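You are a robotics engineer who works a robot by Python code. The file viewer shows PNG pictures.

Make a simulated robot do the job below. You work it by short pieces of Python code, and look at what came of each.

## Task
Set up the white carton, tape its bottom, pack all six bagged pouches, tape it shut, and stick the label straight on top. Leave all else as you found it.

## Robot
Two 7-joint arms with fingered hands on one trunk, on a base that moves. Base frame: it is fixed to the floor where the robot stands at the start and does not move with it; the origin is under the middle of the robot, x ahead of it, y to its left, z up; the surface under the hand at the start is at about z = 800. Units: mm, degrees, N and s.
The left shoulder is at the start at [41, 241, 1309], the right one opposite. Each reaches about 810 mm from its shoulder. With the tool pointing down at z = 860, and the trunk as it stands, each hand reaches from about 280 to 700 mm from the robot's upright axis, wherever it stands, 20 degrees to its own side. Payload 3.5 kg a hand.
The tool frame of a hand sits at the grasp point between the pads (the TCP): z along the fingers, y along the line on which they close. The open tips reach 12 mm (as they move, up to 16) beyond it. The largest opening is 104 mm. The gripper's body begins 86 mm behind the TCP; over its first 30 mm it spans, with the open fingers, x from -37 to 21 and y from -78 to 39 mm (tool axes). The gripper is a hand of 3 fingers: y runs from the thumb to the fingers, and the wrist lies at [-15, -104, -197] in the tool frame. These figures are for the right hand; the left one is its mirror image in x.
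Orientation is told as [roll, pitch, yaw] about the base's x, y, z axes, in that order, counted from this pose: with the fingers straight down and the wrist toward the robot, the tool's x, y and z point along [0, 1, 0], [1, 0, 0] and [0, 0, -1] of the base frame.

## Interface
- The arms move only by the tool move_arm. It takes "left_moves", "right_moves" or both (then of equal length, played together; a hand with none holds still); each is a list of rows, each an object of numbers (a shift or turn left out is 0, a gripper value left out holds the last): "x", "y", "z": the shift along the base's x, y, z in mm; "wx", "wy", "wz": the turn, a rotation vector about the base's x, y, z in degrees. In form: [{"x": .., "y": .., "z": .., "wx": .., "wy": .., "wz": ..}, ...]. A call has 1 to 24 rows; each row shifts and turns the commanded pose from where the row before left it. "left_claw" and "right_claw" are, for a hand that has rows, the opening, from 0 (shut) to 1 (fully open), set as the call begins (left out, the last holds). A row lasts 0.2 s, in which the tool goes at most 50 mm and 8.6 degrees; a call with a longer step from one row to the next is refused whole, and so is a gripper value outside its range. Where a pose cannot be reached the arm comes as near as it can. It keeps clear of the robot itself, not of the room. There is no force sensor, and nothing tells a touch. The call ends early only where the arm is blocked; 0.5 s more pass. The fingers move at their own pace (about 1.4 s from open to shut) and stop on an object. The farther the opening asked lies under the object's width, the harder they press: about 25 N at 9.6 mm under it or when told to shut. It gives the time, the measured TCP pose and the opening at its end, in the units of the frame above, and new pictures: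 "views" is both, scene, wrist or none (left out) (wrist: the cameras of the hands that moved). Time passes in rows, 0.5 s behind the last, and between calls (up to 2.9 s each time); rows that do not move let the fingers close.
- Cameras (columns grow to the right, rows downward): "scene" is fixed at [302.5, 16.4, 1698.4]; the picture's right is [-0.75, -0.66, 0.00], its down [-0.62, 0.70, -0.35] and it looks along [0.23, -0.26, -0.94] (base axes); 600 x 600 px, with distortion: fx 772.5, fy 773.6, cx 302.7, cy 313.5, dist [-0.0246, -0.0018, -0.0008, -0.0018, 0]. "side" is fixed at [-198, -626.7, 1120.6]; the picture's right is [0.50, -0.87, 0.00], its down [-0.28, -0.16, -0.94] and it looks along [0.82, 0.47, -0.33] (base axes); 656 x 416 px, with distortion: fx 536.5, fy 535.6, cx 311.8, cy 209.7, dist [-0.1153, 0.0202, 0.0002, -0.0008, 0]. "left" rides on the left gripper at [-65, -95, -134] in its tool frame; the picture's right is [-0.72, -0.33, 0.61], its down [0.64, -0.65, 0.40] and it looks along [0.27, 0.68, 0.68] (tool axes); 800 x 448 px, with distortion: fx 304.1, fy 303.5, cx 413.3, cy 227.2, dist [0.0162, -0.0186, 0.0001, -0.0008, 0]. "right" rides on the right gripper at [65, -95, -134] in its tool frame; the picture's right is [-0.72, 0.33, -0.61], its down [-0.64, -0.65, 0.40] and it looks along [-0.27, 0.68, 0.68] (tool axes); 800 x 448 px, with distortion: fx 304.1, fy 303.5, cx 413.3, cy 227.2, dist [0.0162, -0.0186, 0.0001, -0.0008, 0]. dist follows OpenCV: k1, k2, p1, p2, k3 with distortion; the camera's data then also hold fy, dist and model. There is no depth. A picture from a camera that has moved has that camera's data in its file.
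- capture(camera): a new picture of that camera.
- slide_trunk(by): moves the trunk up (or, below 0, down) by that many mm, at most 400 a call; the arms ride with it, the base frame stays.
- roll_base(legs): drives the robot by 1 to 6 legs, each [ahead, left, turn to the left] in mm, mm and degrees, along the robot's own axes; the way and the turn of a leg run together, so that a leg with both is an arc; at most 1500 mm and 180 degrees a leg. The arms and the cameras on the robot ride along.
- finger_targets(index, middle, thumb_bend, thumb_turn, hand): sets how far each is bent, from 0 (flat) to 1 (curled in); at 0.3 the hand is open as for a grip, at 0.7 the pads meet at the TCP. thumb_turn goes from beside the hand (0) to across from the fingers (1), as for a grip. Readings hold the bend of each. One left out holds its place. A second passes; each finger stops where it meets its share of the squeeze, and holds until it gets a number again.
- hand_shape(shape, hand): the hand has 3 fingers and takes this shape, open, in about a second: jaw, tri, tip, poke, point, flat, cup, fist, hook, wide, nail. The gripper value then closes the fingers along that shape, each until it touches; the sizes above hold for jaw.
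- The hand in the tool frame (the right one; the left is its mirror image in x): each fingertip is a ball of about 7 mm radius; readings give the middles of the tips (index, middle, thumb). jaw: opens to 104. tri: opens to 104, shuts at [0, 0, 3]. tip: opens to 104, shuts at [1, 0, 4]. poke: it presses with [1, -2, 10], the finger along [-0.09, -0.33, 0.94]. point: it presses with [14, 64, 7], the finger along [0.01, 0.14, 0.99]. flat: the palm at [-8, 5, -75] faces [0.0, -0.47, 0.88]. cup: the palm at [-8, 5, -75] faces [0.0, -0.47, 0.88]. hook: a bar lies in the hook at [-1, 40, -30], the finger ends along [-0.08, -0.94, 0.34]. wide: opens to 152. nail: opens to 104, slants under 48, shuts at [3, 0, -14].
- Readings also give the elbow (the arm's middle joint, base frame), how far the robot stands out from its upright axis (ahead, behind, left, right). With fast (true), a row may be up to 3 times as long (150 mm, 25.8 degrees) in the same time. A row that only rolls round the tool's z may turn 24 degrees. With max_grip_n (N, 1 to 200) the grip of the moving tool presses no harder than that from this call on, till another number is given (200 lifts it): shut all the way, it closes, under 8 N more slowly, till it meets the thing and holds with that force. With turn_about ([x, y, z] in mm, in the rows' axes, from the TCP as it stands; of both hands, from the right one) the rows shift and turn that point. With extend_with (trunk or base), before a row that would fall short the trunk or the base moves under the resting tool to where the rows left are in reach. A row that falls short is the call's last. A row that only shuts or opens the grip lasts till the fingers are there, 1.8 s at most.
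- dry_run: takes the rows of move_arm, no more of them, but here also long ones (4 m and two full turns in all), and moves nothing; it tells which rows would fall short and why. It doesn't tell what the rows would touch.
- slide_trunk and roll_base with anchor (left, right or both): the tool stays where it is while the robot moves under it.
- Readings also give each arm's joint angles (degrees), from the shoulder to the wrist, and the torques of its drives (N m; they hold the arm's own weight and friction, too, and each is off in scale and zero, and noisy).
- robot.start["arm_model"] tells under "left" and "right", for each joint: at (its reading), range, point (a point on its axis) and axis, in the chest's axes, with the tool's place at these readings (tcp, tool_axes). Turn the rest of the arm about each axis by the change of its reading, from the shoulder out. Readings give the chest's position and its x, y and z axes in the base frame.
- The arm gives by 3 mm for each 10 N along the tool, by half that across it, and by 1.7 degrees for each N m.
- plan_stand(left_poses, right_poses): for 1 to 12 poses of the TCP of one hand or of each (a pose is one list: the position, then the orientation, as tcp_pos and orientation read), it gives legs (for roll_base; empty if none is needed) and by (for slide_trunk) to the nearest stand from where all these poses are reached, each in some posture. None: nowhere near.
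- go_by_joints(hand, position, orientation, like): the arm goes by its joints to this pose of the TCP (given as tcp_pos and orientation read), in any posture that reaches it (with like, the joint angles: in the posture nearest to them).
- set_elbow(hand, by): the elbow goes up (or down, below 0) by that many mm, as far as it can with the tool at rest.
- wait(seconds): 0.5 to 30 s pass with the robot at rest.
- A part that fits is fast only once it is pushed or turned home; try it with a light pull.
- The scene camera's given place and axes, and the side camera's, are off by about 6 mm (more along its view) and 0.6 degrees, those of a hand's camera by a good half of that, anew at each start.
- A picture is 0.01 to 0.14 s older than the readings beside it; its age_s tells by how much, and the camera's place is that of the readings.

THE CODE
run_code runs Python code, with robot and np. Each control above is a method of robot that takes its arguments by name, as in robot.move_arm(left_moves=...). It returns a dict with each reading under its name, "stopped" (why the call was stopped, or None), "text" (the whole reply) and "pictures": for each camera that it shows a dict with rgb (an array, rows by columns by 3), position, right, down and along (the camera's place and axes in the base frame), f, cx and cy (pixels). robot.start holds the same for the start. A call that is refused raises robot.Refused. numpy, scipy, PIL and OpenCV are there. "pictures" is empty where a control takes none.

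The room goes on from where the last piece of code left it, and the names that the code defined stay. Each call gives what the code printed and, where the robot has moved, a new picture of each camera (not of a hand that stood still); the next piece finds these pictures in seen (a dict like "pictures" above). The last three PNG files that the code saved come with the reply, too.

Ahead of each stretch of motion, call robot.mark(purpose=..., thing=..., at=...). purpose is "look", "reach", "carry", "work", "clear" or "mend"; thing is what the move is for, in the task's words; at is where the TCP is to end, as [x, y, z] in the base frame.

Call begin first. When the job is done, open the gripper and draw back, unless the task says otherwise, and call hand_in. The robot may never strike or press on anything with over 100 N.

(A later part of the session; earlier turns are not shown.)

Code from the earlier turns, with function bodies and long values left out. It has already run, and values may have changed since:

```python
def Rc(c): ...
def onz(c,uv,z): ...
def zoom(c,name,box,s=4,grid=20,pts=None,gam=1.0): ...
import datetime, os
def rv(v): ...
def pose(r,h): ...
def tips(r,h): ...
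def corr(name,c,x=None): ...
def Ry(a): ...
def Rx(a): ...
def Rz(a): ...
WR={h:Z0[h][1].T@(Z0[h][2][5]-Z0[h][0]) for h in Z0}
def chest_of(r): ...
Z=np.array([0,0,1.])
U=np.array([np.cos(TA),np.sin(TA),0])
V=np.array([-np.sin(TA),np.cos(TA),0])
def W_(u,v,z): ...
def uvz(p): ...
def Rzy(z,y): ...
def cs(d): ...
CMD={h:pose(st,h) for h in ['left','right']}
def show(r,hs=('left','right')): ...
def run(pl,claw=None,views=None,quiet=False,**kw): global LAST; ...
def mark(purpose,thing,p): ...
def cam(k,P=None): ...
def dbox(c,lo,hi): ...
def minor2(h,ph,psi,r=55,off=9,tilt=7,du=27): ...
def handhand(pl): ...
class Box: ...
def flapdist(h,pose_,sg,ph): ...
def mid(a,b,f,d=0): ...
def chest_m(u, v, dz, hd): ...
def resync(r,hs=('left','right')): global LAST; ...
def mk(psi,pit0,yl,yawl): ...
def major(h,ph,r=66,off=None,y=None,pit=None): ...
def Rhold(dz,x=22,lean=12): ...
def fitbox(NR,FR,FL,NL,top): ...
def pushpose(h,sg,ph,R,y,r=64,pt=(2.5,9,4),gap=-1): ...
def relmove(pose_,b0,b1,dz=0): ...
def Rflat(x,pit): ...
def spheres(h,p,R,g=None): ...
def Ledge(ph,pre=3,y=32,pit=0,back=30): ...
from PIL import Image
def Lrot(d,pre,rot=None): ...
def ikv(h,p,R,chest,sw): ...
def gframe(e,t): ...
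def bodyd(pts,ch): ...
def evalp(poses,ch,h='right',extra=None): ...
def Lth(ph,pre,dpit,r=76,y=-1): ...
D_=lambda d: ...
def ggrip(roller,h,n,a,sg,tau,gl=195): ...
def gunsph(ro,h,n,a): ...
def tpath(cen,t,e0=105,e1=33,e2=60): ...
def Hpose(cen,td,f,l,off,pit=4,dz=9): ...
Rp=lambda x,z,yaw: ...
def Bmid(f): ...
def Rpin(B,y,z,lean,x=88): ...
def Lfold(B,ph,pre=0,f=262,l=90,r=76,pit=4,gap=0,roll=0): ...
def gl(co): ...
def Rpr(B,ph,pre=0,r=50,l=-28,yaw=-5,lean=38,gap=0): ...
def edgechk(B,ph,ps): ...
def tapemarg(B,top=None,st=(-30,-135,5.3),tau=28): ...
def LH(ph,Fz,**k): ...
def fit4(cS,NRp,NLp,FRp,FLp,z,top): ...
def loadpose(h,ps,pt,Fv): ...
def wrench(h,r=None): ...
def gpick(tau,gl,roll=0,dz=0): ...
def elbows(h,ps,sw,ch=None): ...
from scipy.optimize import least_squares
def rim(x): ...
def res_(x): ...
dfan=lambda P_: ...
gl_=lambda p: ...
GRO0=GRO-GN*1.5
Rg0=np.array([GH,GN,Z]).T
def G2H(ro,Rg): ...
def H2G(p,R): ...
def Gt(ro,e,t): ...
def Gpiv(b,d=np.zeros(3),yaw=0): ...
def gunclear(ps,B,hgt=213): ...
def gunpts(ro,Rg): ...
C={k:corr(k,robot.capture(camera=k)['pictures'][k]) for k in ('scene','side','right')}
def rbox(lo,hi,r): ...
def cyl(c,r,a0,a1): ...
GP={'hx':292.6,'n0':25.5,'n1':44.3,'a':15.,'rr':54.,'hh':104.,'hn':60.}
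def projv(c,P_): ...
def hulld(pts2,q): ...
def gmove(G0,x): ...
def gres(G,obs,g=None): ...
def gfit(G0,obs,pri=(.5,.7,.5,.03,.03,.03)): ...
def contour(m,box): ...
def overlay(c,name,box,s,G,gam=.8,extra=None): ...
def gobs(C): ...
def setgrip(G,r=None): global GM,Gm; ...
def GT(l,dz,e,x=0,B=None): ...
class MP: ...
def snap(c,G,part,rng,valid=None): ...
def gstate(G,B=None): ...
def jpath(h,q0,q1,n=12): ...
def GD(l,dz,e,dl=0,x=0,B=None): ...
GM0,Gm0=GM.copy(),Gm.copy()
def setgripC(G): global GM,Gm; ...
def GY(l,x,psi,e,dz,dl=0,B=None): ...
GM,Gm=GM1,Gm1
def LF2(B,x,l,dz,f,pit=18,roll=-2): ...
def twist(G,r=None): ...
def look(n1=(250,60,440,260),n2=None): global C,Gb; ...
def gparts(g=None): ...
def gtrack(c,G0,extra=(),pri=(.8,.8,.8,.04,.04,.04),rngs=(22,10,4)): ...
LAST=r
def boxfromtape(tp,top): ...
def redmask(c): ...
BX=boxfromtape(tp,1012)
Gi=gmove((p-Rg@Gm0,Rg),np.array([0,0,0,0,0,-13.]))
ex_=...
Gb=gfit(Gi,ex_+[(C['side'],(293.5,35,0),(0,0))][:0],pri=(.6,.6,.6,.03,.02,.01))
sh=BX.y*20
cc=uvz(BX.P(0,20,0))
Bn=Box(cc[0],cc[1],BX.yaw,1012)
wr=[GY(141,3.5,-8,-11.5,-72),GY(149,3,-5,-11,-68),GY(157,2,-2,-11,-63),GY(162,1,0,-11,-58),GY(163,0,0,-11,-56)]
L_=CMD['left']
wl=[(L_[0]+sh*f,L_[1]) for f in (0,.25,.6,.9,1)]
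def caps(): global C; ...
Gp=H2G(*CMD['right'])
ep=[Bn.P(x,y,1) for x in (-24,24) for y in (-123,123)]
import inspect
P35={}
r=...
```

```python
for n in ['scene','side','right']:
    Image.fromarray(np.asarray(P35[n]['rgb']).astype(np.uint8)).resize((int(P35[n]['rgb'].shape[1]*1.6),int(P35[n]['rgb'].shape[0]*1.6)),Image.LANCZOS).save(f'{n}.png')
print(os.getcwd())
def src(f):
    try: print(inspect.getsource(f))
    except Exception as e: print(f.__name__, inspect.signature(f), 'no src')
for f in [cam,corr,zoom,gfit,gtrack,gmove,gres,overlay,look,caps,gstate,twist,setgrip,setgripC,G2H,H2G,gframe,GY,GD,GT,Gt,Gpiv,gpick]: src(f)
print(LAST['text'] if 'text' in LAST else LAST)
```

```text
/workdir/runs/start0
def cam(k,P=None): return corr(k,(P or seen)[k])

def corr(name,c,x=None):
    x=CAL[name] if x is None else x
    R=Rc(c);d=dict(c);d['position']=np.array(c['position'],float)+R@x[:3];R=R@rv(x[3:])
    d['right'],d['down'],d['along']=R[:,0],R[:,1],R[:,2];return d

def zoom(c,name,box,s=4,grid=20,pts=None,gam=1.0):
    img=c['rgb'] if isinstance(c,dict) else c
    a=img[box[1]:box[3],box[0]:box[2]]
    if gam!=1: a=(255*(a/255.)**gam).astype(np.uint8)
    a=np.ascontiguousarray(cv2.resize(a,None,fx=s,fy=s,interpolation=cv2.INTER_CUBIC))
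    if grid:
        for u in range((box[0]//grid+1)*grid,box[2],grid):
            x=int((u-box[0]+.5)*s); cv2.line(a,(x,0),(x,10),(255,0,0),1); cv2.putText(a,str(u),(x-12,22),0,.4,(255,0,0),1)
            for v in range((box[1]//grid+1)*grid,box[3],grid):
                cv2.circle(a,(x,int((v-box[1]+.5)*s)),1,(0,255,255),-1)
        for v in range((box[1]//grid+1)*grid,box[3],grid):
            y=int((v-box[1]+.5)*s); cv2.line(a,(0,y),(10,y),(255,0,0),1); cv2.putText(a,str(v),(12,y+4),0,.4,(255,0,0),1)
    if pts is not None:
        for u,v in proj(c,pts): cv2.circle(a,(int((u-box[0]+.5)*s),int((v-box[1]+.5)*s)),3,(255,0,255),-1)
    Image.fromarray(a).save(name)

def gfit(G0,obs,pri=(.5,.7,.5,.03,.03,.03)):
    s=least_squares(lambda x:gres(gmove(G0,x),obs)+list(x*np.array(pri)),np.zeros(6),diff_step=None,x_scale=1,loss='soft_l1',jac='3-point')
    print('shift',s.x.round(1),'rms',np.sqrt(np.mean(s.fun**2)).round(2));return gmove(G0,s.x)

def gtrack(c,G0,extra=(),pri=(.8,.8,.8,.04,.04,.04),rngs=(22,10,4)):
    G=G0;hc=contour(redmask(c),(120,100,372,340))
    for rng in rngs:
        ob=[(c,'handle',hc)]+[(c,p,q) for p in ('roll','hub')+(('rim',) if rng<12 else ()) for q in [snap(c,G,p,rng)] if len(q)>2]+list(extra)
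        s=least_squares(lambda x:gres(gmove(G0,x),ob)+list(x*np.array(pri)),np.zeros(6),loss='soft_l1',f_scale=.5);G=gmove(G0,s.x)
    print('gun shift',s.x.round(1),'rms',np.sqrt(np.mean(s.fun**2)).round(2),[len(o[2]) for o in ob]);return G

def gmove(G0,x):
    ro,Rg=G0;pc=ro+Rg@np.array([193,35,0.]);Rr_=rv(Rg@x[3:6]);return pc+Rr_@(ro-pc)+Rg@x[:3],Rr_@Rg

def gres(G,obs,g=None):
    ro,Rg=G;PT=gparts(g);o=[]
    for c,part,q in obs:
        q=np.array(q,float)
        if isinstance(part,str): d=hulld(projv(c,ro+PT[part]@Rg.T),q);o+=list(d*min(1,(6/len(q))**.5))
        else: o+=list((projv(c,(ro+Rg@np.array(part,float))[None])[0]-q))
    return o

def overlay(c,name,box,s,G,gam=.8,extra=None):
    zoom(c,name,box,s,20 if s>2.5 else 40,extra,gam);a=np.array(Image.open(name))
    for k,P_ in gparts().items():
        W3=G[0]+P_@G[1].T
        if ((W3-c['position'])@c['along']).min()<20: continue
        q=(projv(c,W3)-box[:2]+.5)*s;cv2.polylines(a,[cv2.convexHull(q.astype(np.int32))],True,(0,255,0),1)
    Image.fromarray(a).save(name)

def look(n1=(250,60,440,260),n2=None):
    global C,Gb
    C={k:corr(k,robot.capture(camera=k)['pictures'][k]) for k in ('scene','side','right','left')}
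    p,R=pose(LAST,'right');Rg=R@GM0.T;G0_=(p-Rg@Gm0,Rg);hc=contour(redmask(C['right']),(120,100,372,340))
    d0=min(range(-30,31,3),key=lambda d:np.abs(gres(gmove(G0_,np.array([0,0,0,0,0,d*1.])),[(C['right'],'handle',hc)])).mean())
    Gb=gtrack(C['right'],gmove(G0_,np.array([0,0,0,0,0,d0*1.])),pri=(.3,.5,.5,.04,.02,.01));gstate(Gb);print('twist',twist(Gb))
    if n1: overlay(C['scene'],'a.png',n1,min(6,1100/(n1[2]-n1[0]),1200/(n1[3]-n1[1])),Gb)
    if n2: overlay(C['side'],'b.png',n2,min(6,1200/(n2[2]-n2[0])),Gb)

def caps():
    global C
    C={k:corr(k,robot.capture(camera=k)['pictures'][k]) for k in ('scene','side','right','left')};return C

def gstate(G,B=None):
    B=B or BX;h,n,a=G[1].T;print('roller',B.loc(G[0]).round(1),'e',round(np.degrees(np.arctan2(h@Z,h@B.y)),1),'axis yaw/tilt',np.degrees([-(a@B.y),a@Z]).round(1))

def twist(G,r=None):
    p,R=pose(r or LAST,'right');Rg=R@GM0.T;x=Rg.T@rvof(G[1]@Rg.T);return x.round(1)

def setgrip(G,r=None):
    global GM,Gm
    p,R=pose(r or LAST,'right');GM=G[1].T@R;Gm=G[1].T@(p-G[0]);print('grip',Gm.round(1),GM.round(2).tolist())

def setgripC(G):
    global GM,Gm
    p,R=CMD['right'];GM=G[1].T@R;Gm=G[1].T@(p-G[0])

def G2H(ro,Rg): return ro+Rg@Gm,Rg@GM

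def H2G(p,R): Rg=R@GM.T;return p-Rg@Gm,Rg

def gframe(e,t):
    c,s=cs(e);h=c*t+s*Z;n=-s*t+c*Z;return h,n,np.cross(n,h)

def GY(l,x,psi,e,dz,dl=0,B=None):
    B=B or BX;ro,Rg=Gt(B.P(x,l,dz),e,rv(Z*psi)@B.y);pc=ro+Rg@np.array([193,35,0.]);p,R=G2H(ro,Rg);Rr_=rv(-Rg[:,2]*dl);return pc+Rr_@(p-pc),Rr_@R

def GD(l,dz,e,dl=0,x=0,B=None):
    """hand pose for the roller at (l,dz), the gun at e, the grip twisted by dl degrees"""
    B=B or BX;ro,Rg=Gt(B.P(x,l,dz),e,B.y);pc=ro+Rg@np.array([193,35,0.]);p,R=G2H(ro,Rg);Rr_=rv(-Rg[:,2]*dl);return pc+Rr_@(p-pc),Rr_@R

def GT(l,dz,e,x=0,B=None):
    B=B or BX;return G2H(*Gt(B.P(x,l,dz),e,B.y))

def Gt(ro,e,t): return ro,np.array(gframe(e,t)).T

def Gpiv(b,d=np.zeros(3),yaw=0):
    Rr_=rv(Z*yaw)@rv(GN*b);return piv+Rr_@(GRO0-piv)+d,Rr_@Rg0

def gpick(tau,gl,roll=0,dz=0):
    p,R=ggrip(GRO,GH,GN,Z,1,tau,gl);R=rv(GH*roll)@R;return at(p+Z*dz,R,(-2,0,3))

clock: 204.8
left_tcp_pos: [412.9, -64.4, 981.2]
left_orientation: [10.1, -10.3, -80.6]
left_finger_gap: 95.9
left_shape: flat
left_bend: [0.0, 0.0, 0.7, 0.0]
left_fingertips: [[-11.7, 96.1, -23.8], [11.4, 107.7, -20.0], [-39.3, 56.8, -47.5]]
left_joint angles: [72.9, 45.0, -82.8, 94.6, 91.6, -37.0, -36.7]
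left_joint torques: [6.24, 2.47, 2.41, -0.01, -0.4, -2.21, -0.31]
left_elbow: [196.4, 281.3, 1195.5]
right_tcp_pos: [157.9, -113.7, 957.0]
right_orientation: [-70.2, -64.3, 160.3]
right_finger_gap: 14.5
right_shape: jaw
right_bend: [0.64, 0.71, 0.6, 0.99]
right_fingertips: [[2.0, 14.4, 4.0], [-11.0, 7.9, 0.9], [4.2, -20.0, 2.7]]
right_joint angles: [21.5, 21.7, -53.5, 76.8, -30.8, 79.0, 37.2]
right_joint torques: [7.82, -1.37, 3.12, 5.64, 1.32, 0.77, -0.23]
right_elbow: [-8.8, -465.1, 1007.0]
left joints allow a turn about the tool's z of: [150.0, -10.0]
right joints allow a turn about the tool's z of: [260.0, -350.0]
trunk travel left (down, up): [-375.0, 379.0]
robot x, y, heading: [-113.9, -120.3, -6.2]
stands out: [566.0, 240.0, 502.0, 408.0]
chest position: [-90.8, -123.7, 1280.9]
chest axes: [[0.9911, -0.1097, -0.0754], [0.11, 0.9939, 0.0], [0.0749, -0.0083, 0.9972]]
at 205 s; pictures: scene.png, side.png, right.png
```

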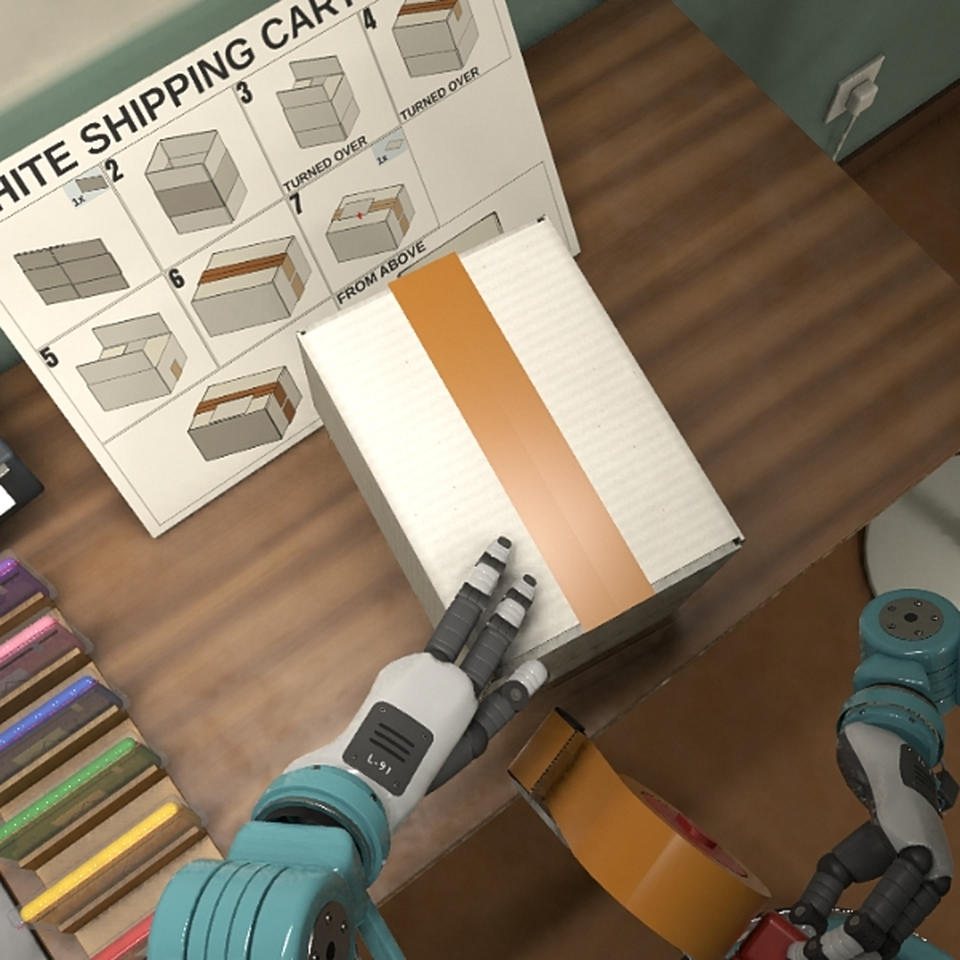

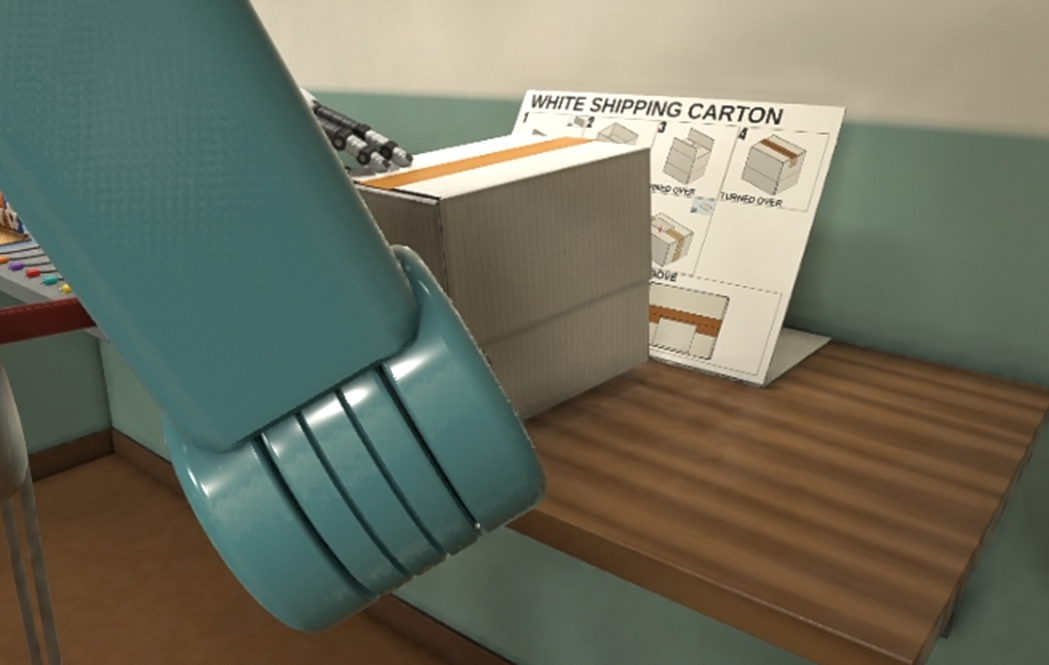

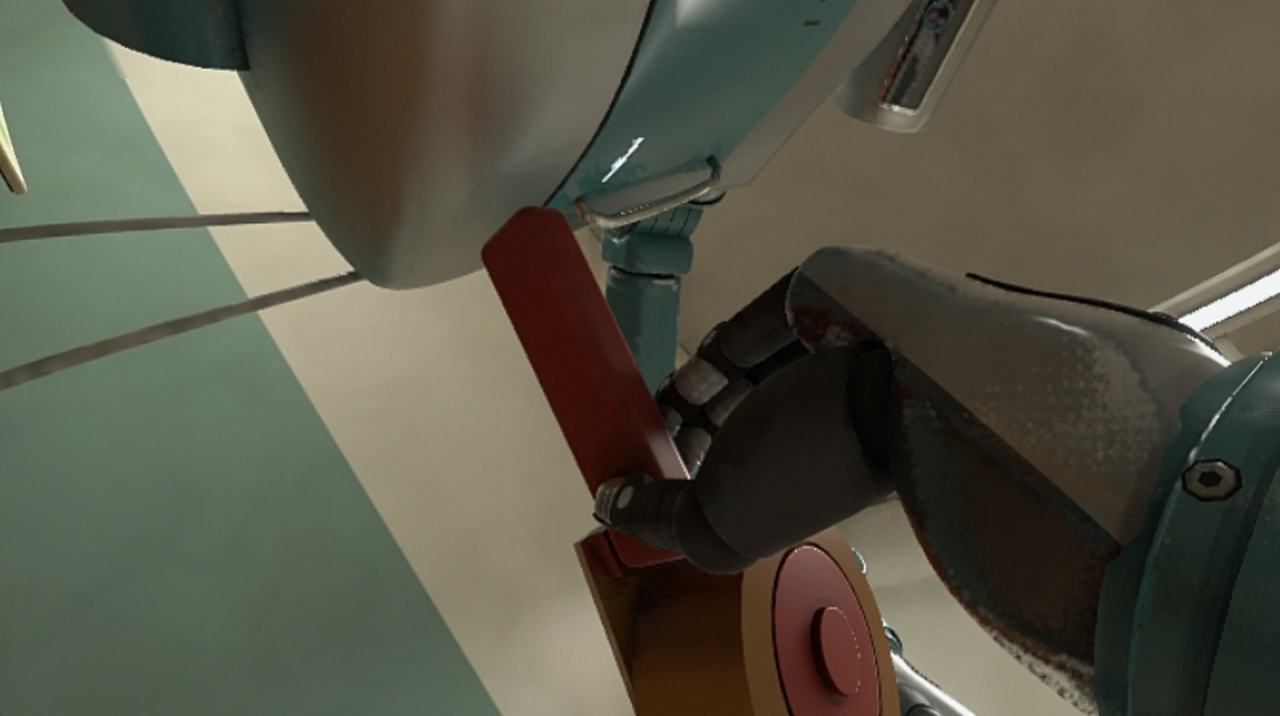

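```python
C={k:corr(k,P35[k]) for k in P35}
zoom(C['scene'],'a.png',(290,400,600,600),4,20,None,.8)
zoom(C['right'],'b.png',(260,100,620,448),3,20,None,.6)
zoom(C['left'],'c.png',(0,0,800,448),1.7,40,None,.7)
print(GP)
```

```text
{'hx': 293.5, 'n0': 24.2, 'n1': 44.5, 'a': 15.5, 'rr': 54.0, 'hh': 104.0, 'hn': 60.0}
at 205 s; pictures: a.png, b.png, c.png
```

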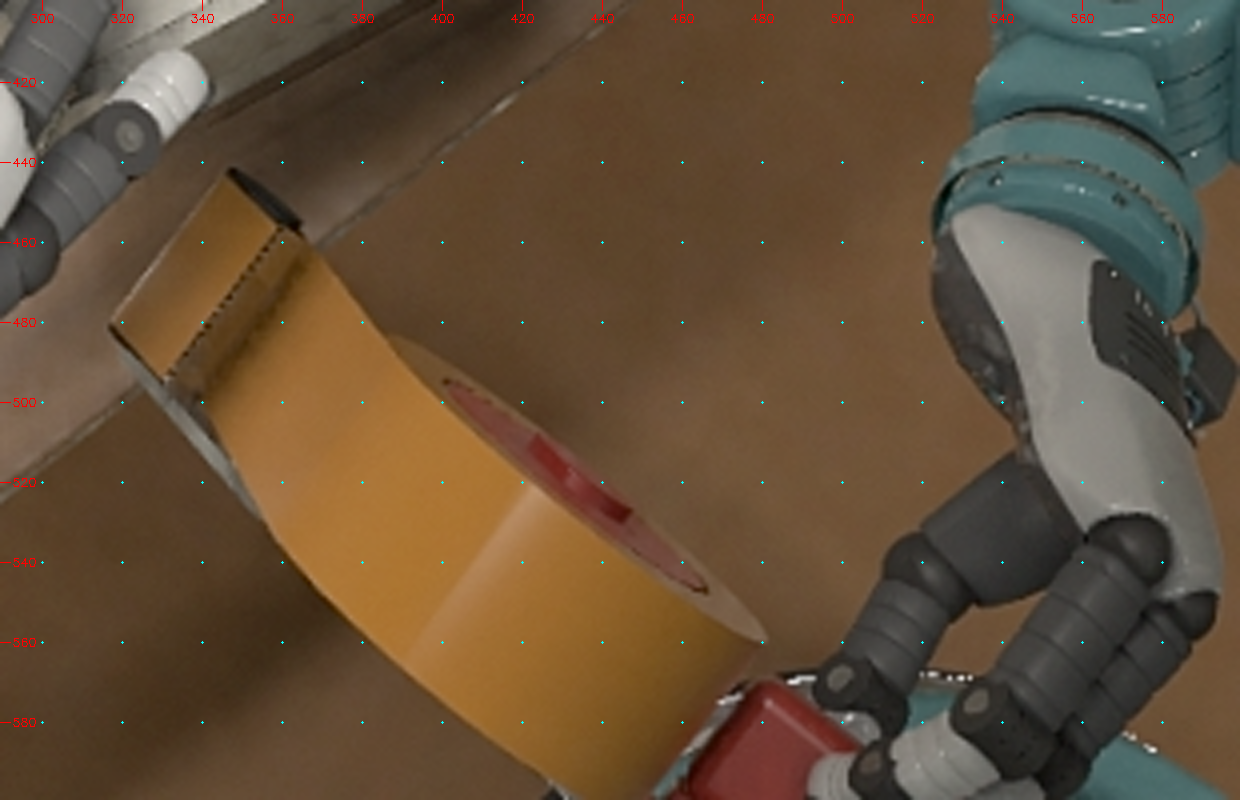

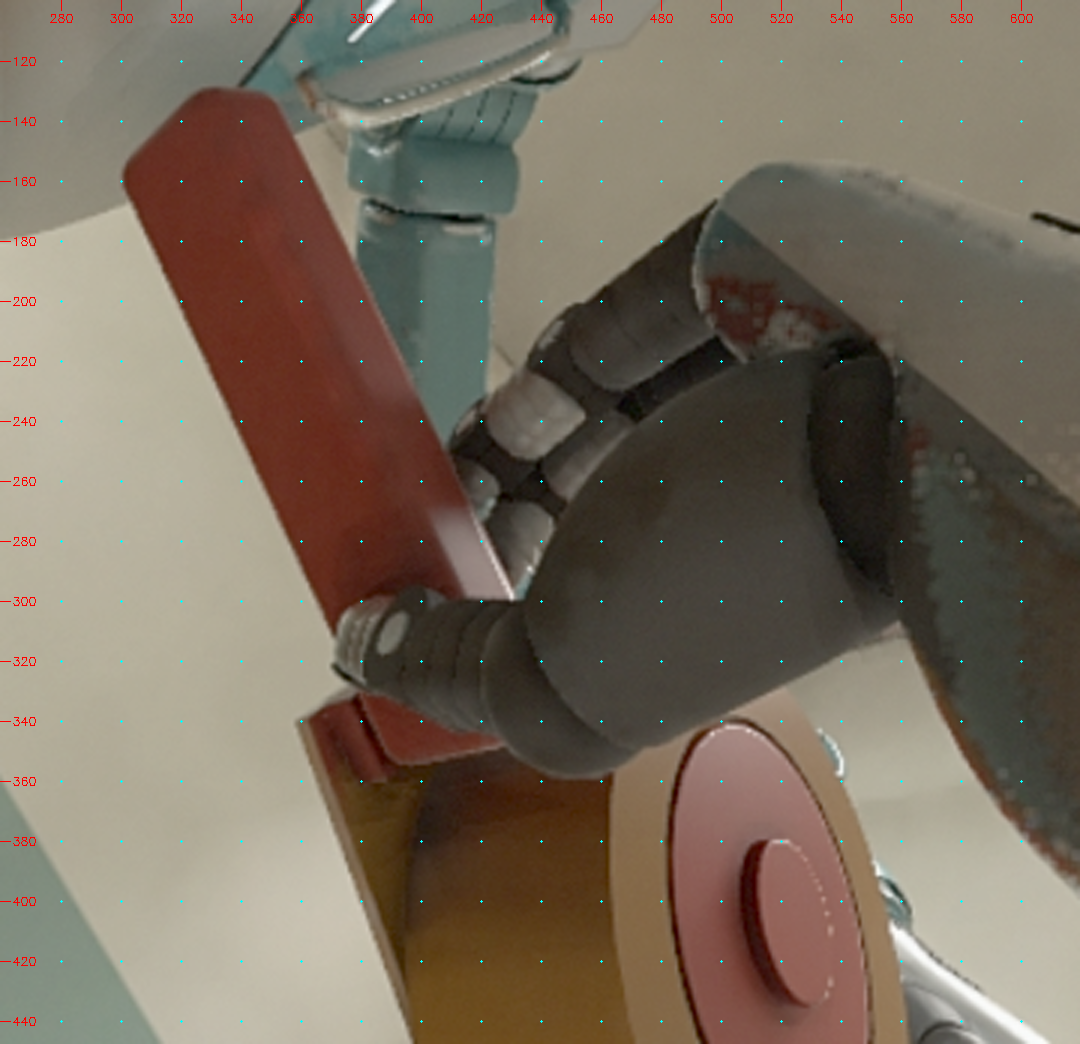

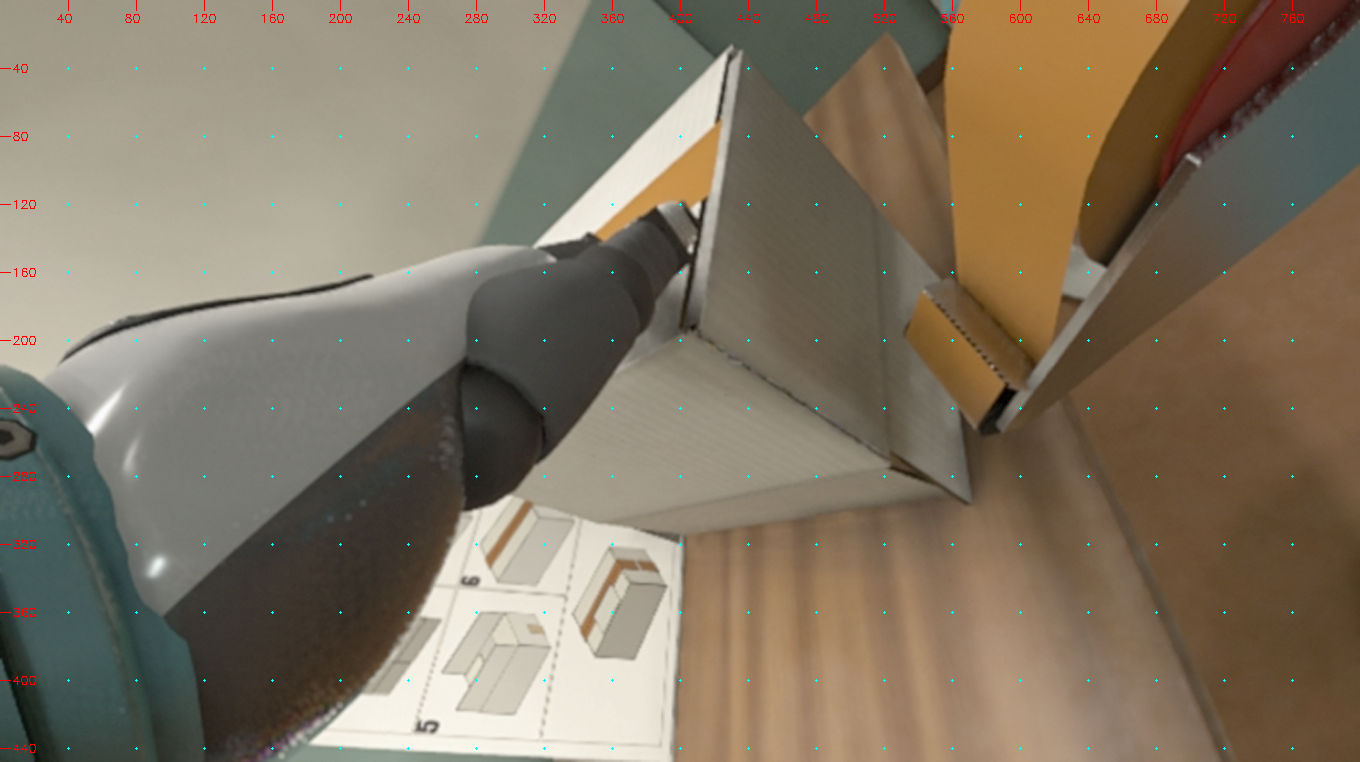

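```python
p,R=pose(LAST,'right');Rg=R@GM0.T;G0_=(p-Rg@Gm0,Rg)
ob=[(C['right'],'handle',[(301,160),(320,200),(340,243),(360,288),(330,129),(345,130),(353,137),(380,192),(410,256),(430,297),(312,143)]),
(C['right'],'hub',[(484,380),(490,350),(504,341),(520,350),(537,380),(548,420),(490,430),(484,400)]),
(C['scene'],'hub',[(400,495),(466,547)]),(C['scene'],'roll',[(481,559),(390,484),(390,566),(420,590)]),
(C['scene'],(11.6,25.6,25),(359,456)),(C['scene'],(11.6,25.6,-24),(331,494)),(C['left'],(11.6,25.6,25),(543,171)),(C['left'],(11.6,25.6,-24),(597,229))]
Gb=gfit(gmove(G0_,np.array([0,0,0,0,20,-20.])),ob,pri=(.1,.1,.1,.005,.005,.005))
print('twist',twist(Gb),'roller',uvz(Gb[0]),'axes uvz',[np.array([a@U,a@V,a[2]]).round(2).tolist() for a in Gb[1].T])
print('tips in gun',((tips(LAST,'right')-Gb[0])@Gb[1]).round(1))
print('handle end',uvz(Gb[0]+Gb[1]@[293,35,0]),bodyd(Gb[0]+Gb[1]@[293,35,0],chest_of(LAST)))
overlay(C['scene'],'a.png',(290,400,600,600),4,Gb);overlay(C['right'],'b.png',(260,100,620,448),3,Gb,.6)
print(wrench('right'),wrench('left'))
np.set_printoptions(precision=2,suppress=True)
print(GM0,Gm0, GM,Gm)
```

```text
shift [ 1.7 -4.8 -1.7 13.9  2.9 -8.8] rms 0.71
twist [ 14.7  25.3 -26.2] roller [365.3 -38.3 903.2] axes uvz [[-0.97, -0.24, 0.07], [-0.0, 0.3, 0.95], [0.25, -0.92, 0.3]]
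tips in gun [[204.1  51.4   4.1]
 [189.8  51.1   8.4]
 [190.   20.    1.6]]
handle end [ 81.7 -98.2 958.3] [39.6]
(array([22.5,  2.5,  2. ]), array([-0.1,  0.4, -0. ])) (array([ 24.5, -48.6,  38.5]), array([-2.2, -0.9, -0.2]))
[[ 0.94  0.01  0.33]
 [ 0.01  1.   -0.04]
 [ 0.33 -0.04 -0.94]] [194.38  36.99   4.91] [[ 0.91  0.26  0.33]
 [-0.25  0.96 -0.08]
 [ 0.34  0.01 -0.94]] [193.51  38.4    8.02]
at 205 s; pictures: a.png, b.png
```

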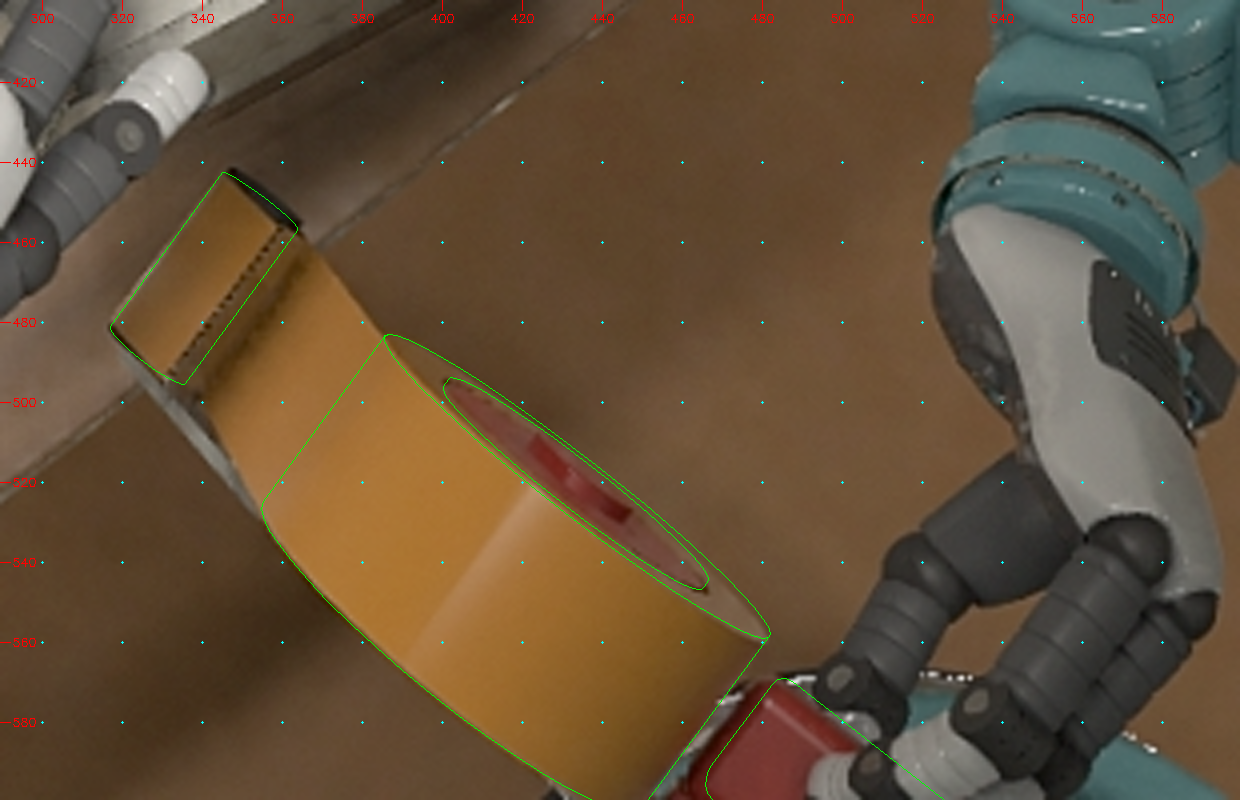

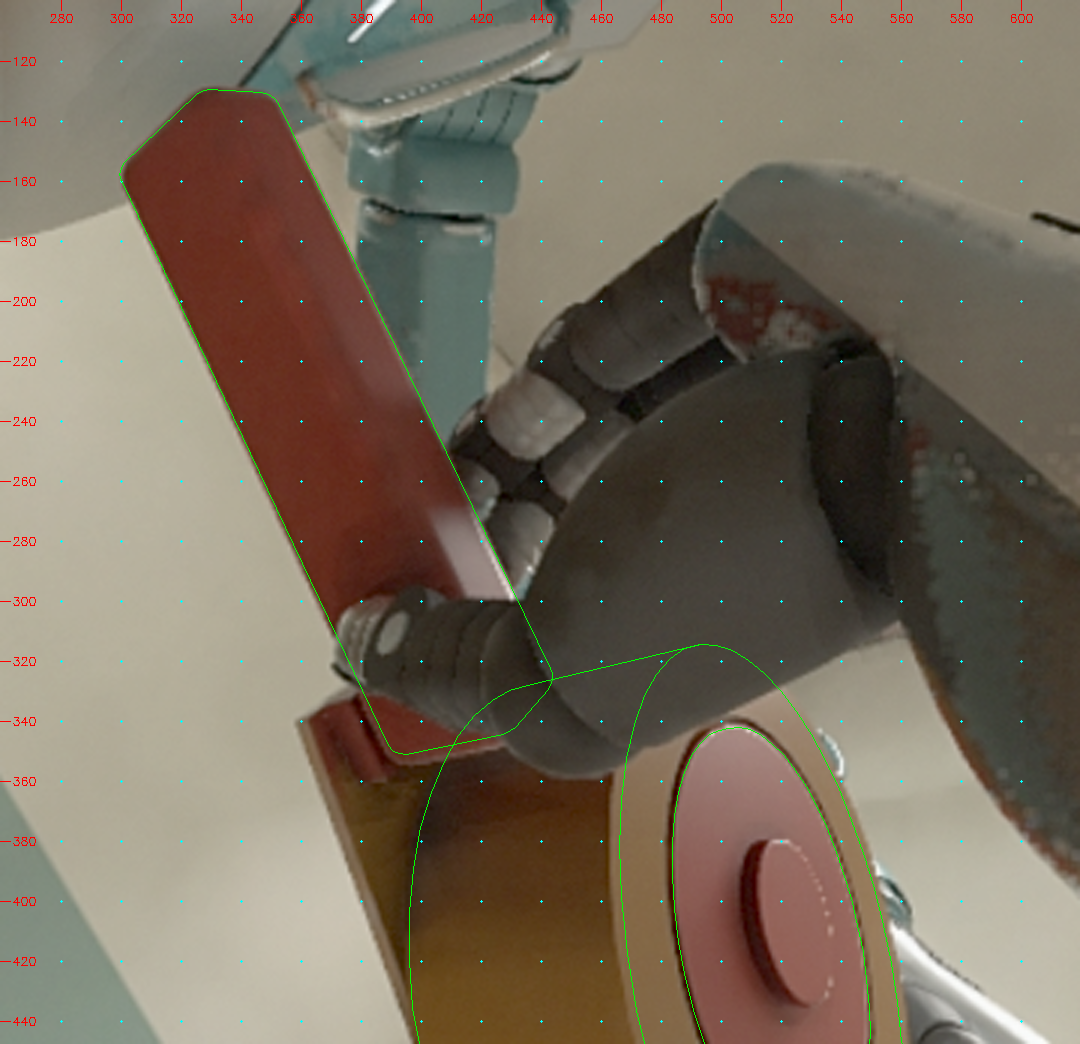

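```python
print(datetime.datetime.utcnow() if hasattr(datetime,'datetime') else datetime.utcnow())
def boxfit(obs,x0,pri=(0,0,0,0,0,0)):
    """x=(u,v,z of the frame origin, yaw world, pitch about box x, roll about box y); obs=(cam,local point,pixel)"""
    def fr(x): return W_(x[0],x[1],x[2]),Rz(np.radians(x[3]))@Rx(np.radians(x[4]))@Ry(np.radians(x[5]))
    def f(x):
        p,R=fr(x);return np.concatenate([projv(c,(p+R@np.array(l,float))[None])[0]-q for c,l,q in obs]+[(x-x0)*np.array(pri)])
    s=least_squares(f,np.array(x0,float));print('fit',s.x.round(1),'res',s.fun[:-6].round(1));return fr(s.x),s.x
zoom(C['side'],'a.png',(200,60,440,290),5,20,None,.8)
(bp,bR),xb=boxfit([(C['scene'],(88,-123,0),(188.8,208.1)),(C['scene'],(-88,-123,0),(339.4,135.6)),(C['scene'],(-88,123,0),(463.1,338.1)),
 (C['side'],(-88,123,0),(275,125)),(C['side'],(-88,-123,0),(406.3,93.1)),(C['left'],(-88,123,0),(431,28)),(C['left'],(88,123,0),(409,194)),(C['left'],(88,123,-126),(523,270))],np.array([512,-124,1012,70,0,0.]))
for l in [(88,123,0),(-88,123,0),(88,-123,0),(-88,-123,0),(88,123,-211),(-88,123,-211),(88,-123,-211),(-88,-123,-211)]: print(l,uvz(bp+bR@np.array(l,float)).round())
print('leg corner',uvz(onz(C['left'],(570,295),801)))
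print('left tips',uvz(tips(LAST,'left')),(tips(LAST,'left')-bp)@bR)
show(LAST)
```

```text
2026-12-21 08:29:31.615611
fit [ 515.5 -126.1 1018.1   70.7   -4.3    0.6] res [-4.5 -1.9 -0.4 -3.8  4.  -1.5  0.4  1.   1.3  1.1  2.8 -2.4 -1.5  1.7  4.3  1.6]
(88, 123, 0) [ 406.  -22. 1008.]
(-88, 123, 0) [ 382. -197. 1010.]
(88, -123, 0) [ 649.  -55. 1026.]
(-88, -123, 0) [ 625. -230. 1028.]
(88, 123, -211) [421. -27. 798.]
(-88, 123, -211) [ 397. -201.  799.]
(88, -123, -211) [664. -60. 816.]
(-88, -123, -211) [ 640. -234.  818.]
leg corner [422.8  -33.17 801.  ]
left tips [[ 435.16  -71.15 1019.42]
 [ 461.08  -73.41 1021.8 ]
 [ 390.92  -43.11 1030.59]] [[ 43.53  86.7    8.33]
 [ 44.78  60.6    8.77]
 [ 65.18 133.34  23.27]]
left uvz [417.45  19.21 981.2 ] xyz [412.9 -64.4 981.2] err [ 2.91 -6.74  9.44] [-3.81 -1.47 -0.38] gap 95.9 q [73, 45, -83, 95, 92, -37, -37]
right uvz [177.4  -79.94 957.  ] xyz [ 157.9 -113.7  957. ] err [3.39 0.79 0.23] [-0.11  0.67 -0.01] gap 14.5 q [22, 22, -54, 77, -31, 79, 37]
at 205 s; pictures: a.png
```

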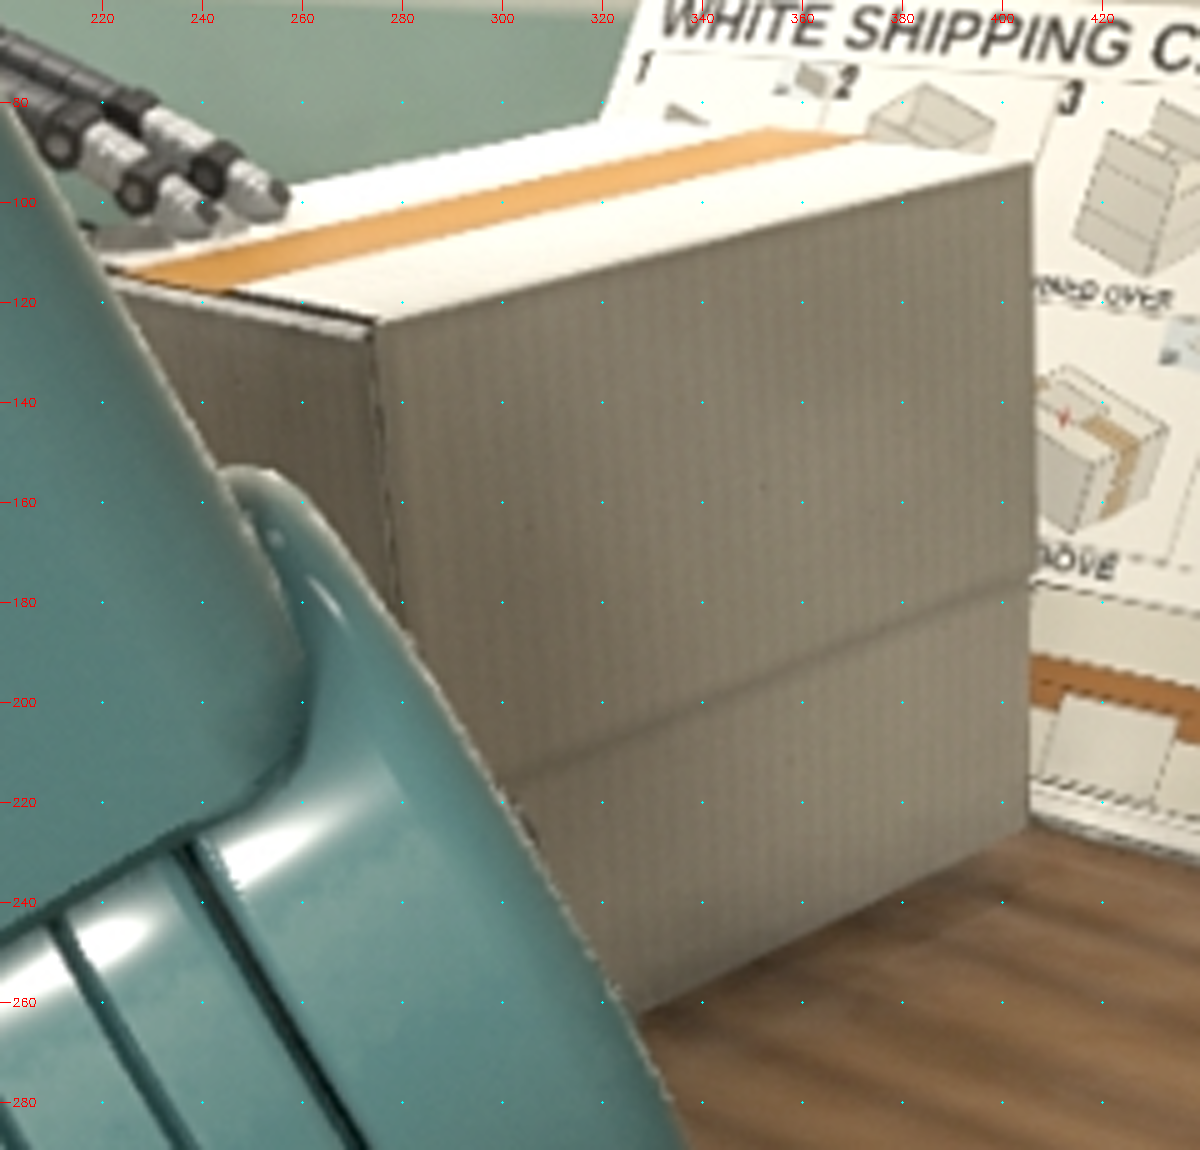

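```python
HUB=np.array([104,60,0.])
def rollgrip(phi=120,ga=8,tx=0,ty=0):
    """GM,Gm for a grip across the roll; tx tilts about the pinch axis, ty about tool x"""
    G=(np.zeros(3),np.array(gframe(0,U)).T);h,n,a=G[1].T;c,s=cs(phi)
    R=Rzy(-a,c*h+s*n);R=R@Ry(np.radians(tx))@Rx(np.radians(ty));p=G[1]@(HUB+[0,0,ga])-R@np.array([-1,0,2.])
    return G[1].T@R,G[1].T@p
def GH2(G,g): return G[0]+G[1]@g[1],G[1]@g[0]
def Glie(u,v,hd,dz=0):
    h=D_(hd);return W_(u,v,GRO0[2]+dz),np.array([h,np.cross(h,Z),Z]).T
print(uvz(GRO0),Rg0.round(2),Glie(531.5,-430,10.6)[1].round(2))
Bs=Box(531,-128,70.7,1012)
ub,vb=uvz(np.array([-113.9,-120.3,0]))[:2];print(ub,vb)
def evs(poses,ch,h='right'):
    m,per=evalp(poses,ch,h);return round(float(m)),None if per is None else per.astype(int).tolist()
for phi in (90,105,120,135):
  g=rollgrip(phi)
  near=[GH2(Gt(Bs.P(0,137,z),e,Bs.y),g) for z,e in ((5,10),(-55,0))]
  far=[GH2(Gt(Bs.P(0,-137,z),e,Bs.y),g) for z,e in ((-55,105),(5,105))]
  for du,dz in ((0,-30),(0,-110),(60,-30),(60,-110)):
    ch=chest_m(ub+du,vb,dz,-6.2)
    print(phi,du,dz,'near',evs(near,ch),'far',evs(far,ch),'pick',[evs([GH2(Glie(*k),g)],ch)[0] for k in ((390,-350,10),(390,-380,40),(400,-350,-20),(531,-430,10))])
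```

```text
[ 531.22 -428.53  828.  ] [[ 1.   -0.02  0.  ]
 [-0.02 -1.    0.  ]
 [ 0.    0.    1.  ]] [[ 1.   -0.02  0.  ]
 [-0.02 -1.    0.  ]
 [ 0.    0.    1.  ]]
-87.62946134592367 -140.59294969600455
90 0 -30 near (44, [44, 50]) far (-99, None) pick [20, 41, 4, -99]
90 0 -110 near (26, [26, 40]) far (-99, None) pick [20, 31, 13, -99]
90 60 -30 near (33, [33, 50]) far (-99, None) pick [25, 34, 20, -99]
90 60 -110 near (16, [16, 30]) far (2, [2, 11]) pick [16, 25, 11, 3]
105 0 -30 near (38, [38, 55]) far (-99, None) pick [1, 31, -99, -99]
105 0 -110 near (21, [21, 36]) far (-99, None) pick [16, 24, 11, -99]
105 60 -30 near (28, [28, 47]) far (-99, None) pick [22, 29, 18, -99]
105 60 -110 near (11, [11, 26]) far (1, [1, 8]) pick [12, 19, 10, -99]
120 0 -30 near (32, [32, 51]) far (-99, None) pick [-99, 12, -99, -99]
120 0 -110 near (15, [15, 30]) far (-99, None) pick [13, 19, 6, -99]
120 60 -30 near (23, [23, 42]) far (-99, None) pick [20, 25, 13, -99]
120 60 -110 near (6, [6, 22]) far (-99, None) pick [10, 15, 9, -99]
135 0 -30 near (25, [25, 44]) far (-99, None) pick [-99, -99, -99, -99]
135 0 -110 near (9, [9, 24]) far (-99, None) pick [0, 16, -99, -99]
135 60 -30 near (17, [17, 36]) far (-99, None) pick [7, 22, 0, -99]
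135 60 -110 near (1, [1, 17]) far (-99, None) pick [9, 12, 9, -99]
at 205 s; pictures: none, as the robot has not moved
```

```python
for phi,tx,ty in ((90,0,0),(105,0,0),(75,0,0),(90,0,12),(90,0,-12),(90,15,0),(90,-15,0),(105,0,12),(105,0,-12)):
  g=rollgrip(phi,8,tx,ty)
  near=[GH2(Gt(Bs.P(0,137,z),e,Bs.y),g) for z,e in ((5,10),(-55,0))]
  far=[GH2(Gt(Bs.P(0,-137,z),e,Bs.y),g) for z,e in ((-55,100),(5,100))]
  o=[]
  for du,dv,dz in ((60,0,-30),(90,0,-30),(120,0,-30),(90,0,-80),(120,0,-80),(90,50,-50)):
    ch=chest_m(ub+du,vb+dv,dz,-6.2)
    o.append((evs(near,ch)[0],evs(far,ch)[0],evs([GH2(Glie(400,-370,30),g)],ch)[0]))
  print(phi,tx,ty,(g[0]@WR['right']).round(),o)
print(robot.start['text'][:1500])
```

```text
90 0 0 [ -15. -104.  197.] [(33, -99, 32), (29, -99, 29), (25, 17, 26), (17, 18, 23), (13, 41, 20), (22, 5, 29)]
105 0 0 [  12. -105.  197.] [(28, -99, 27), (24, -1, 24), (21, 22, 22), (13, 21, 18), (10, 44, 16), (18, 8, 24)]
75 0 0 [-42. -97. 197.] [(37, -99, 38), (32, -99, 35), (28, 6, 32), (21, 9, 29), (16, 31, 24), (26, -99, 36)]
90 0 12 [-15. -61. 215.] [(25, -99, 41), (20, -99, 38), (16, -99, 33), (10, -99, 29), (6, 9, 22), (15, -99, 39)]
90 0 -12 [ -15. -143.  171.] [(31, -1, 24), (31, 20, 23), (31, 42, 21), (26, 44, 15), (22, 48, 13), (30, 33, 24)]
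90 15 0 [ -66. -104.  187.] [(36, -99, 34), (36, -99, 30), (34, 4, 30), (27, 9, 23), (22, 31, 22), (32, -99, 33)]
90 -15 0 [  36. -104.  194.] [(25, -99, 26), (21, 2, 23), (18, 25, 20), (10, 22, 16), (7, 45, 14), (14, 11, 22)]
105 0 12 [  1. -63. 215.] [(22, -99, 36), (18, -99, 34), (14, -99, 32), (7, -99, 29), (3, 12, 27), (12, -99, 34)]
105 0 -12 [  22. -142.  171.] [(36, 3, 19), (32, 26, 15), (20, 48, 12), (20, 47, 8), (16, 51, 6), (25, 37, 15)]
clock: 0.0
left_tcp_pos: [498.4, 37.1, 1130.4]
left_orientation: [0.0, 0.0, -0.1]
left_finger_gap: 103.5
left_shape: jaw
left_bend: [0.3, 0.3, 0.3, 0.97]
left_fingertips: [[-5.5, 58.5, 2.9], [10.9, 58.7, 4.3], [-0.1, -59.2, 1.6]]
left_joint angles: [56.0, 3.1, -41.2, 104.7, 13.7, -114.0, 45.4]
left_joint torques: [11.19, -0.32, 4.63, 2.11, -0.42, 0.49, -0.03]
left_elbow: [294.0, 240.0, 1142.1]
right_tcp_pos: [335.0, -293.6, 981.8]
right_orientation: [0.0, 0.0, 0.0]
right_finger_gap: 103.6
right_shape: jaw
right_bend: [0.3, 0.3, 0.3, 0.97]
right_fingertips: [[6.1, 57.3, 3.1], [-10.6, 59.1, 4.1], [0.3, -58.8, 2.6]]
right_joint angles: [-13.1, 32.8, 4.9, 142.9, 23.0, -86.1, 22.9]
right_joint torques: [2.91, 4.35, 2.51, 3.7, -0.26, 0.53, 0.12]
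right_elbow: [-4.7, -404.6, 1057.9]
trunk travel left (down, up): [-405.0, 349.0]
robot x, y, heading: [1.6, -0.5, -0.2]
stands out: [575.0, 240.0, 308.0, 477.0]
chest position: [20.5, 0.0, 1310.3]
chest axes: [[0.9983, 0.0, -0.0591], [0.0, 1.0, 0.0], [0.0591, 0.0, 0.9983]]
at 205 s; pictures: none, as the robot has not moved
```

```python
ch=chest_of(LAST);gR=rollgrip(92,8,0,-4);gP=(GM0,Gm0)
Gtw=Gb;setgrip(Gb);gT=(GM.copy(),Gm.copy())
def Gtip(G,b):
    ro,Rg=G;pv=ro+Rg@np.array([-8,0,-27.]);Rr_=rv(Rg[:,1]*b);return pv+Rr_@(ro-pv),Rr_@Rg
print(Gtip(Glie(400,-370,10),60)[1].round(2))
for u in (390,420):
  for v in (-340,-380,-420):
    o=[]
    for hd in (0,10,20,30):
        G=Glie(u,v,hd);ps=[GH2(Gtip(G,b),gP) for b in (80,60,40,20,0)]
        c2,r2=gunsph(G[0],*G[1].T);db=(dbox(Bs.loc(c2),(-89,-125,-213),(89,125,0))-r2).min()
        dh=min((dbox(Bs.loc(spheres('right',*p_,g=1)[0]),(-89,-125,-213),(89,125,0))-spheres('right',*p_,g=1)[1]).min() for p_ in ps+[GH2(G,gR)])
        o.append((hd,evs(ps,ch)[0],evs([GH2(G,gR)],ch)[0],round(db),round(dh)))
    print(u,v,o)
```

```text
grip [195.9  39.1   6.9] [[0.88, 0.47, -0.08], [-0.45, 0.88, 0.16], [-0.15, 0.1, -0.98]]
[[ 0.5  -0.03 -0.87]
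 [-0.01 -1.    0.02]
 [ 0.87  0.    0.5 ]]
390 -340 [(0, -99, 3, 124, 9), (10, -99, 9, 79, -9), (20, -1, 17, 31, -29), (30, 9, 26, -15, -52)]
390 -380 [(0, -99, 8, 164, 48), (10, -3, 14, 118, 31), (20, 5, 23, 69, 11), (30, 16, 33, 22, -15)]
390 -420 [(0, -99, 10, 204, 88), (10, 0, 17, 157, 71), (20, 10, 27, 109, 50), (30, 21, 37, 62, 24)]
420 -340 [(0, -99, -99, 123, 4), (10, -99, -99, 84, -13), (20, -99, -99, 42, -33), (30, -99, 5, -1, -52)]
420 -380 [(0, -99, -99, 163, 44), (10, -99, -99, 123, 27), (20, -99, 2, 80, 7), (30, -99, 12, 34, -19)]
420 -420 [(0, -99, -99, 202, 84), (10, -99, -99, 163, 66), (20, -99, 5, 116, 46), (30, 0, 16, 68, 20)]
at 205 s; pictures: none, as the robot has not moved
```

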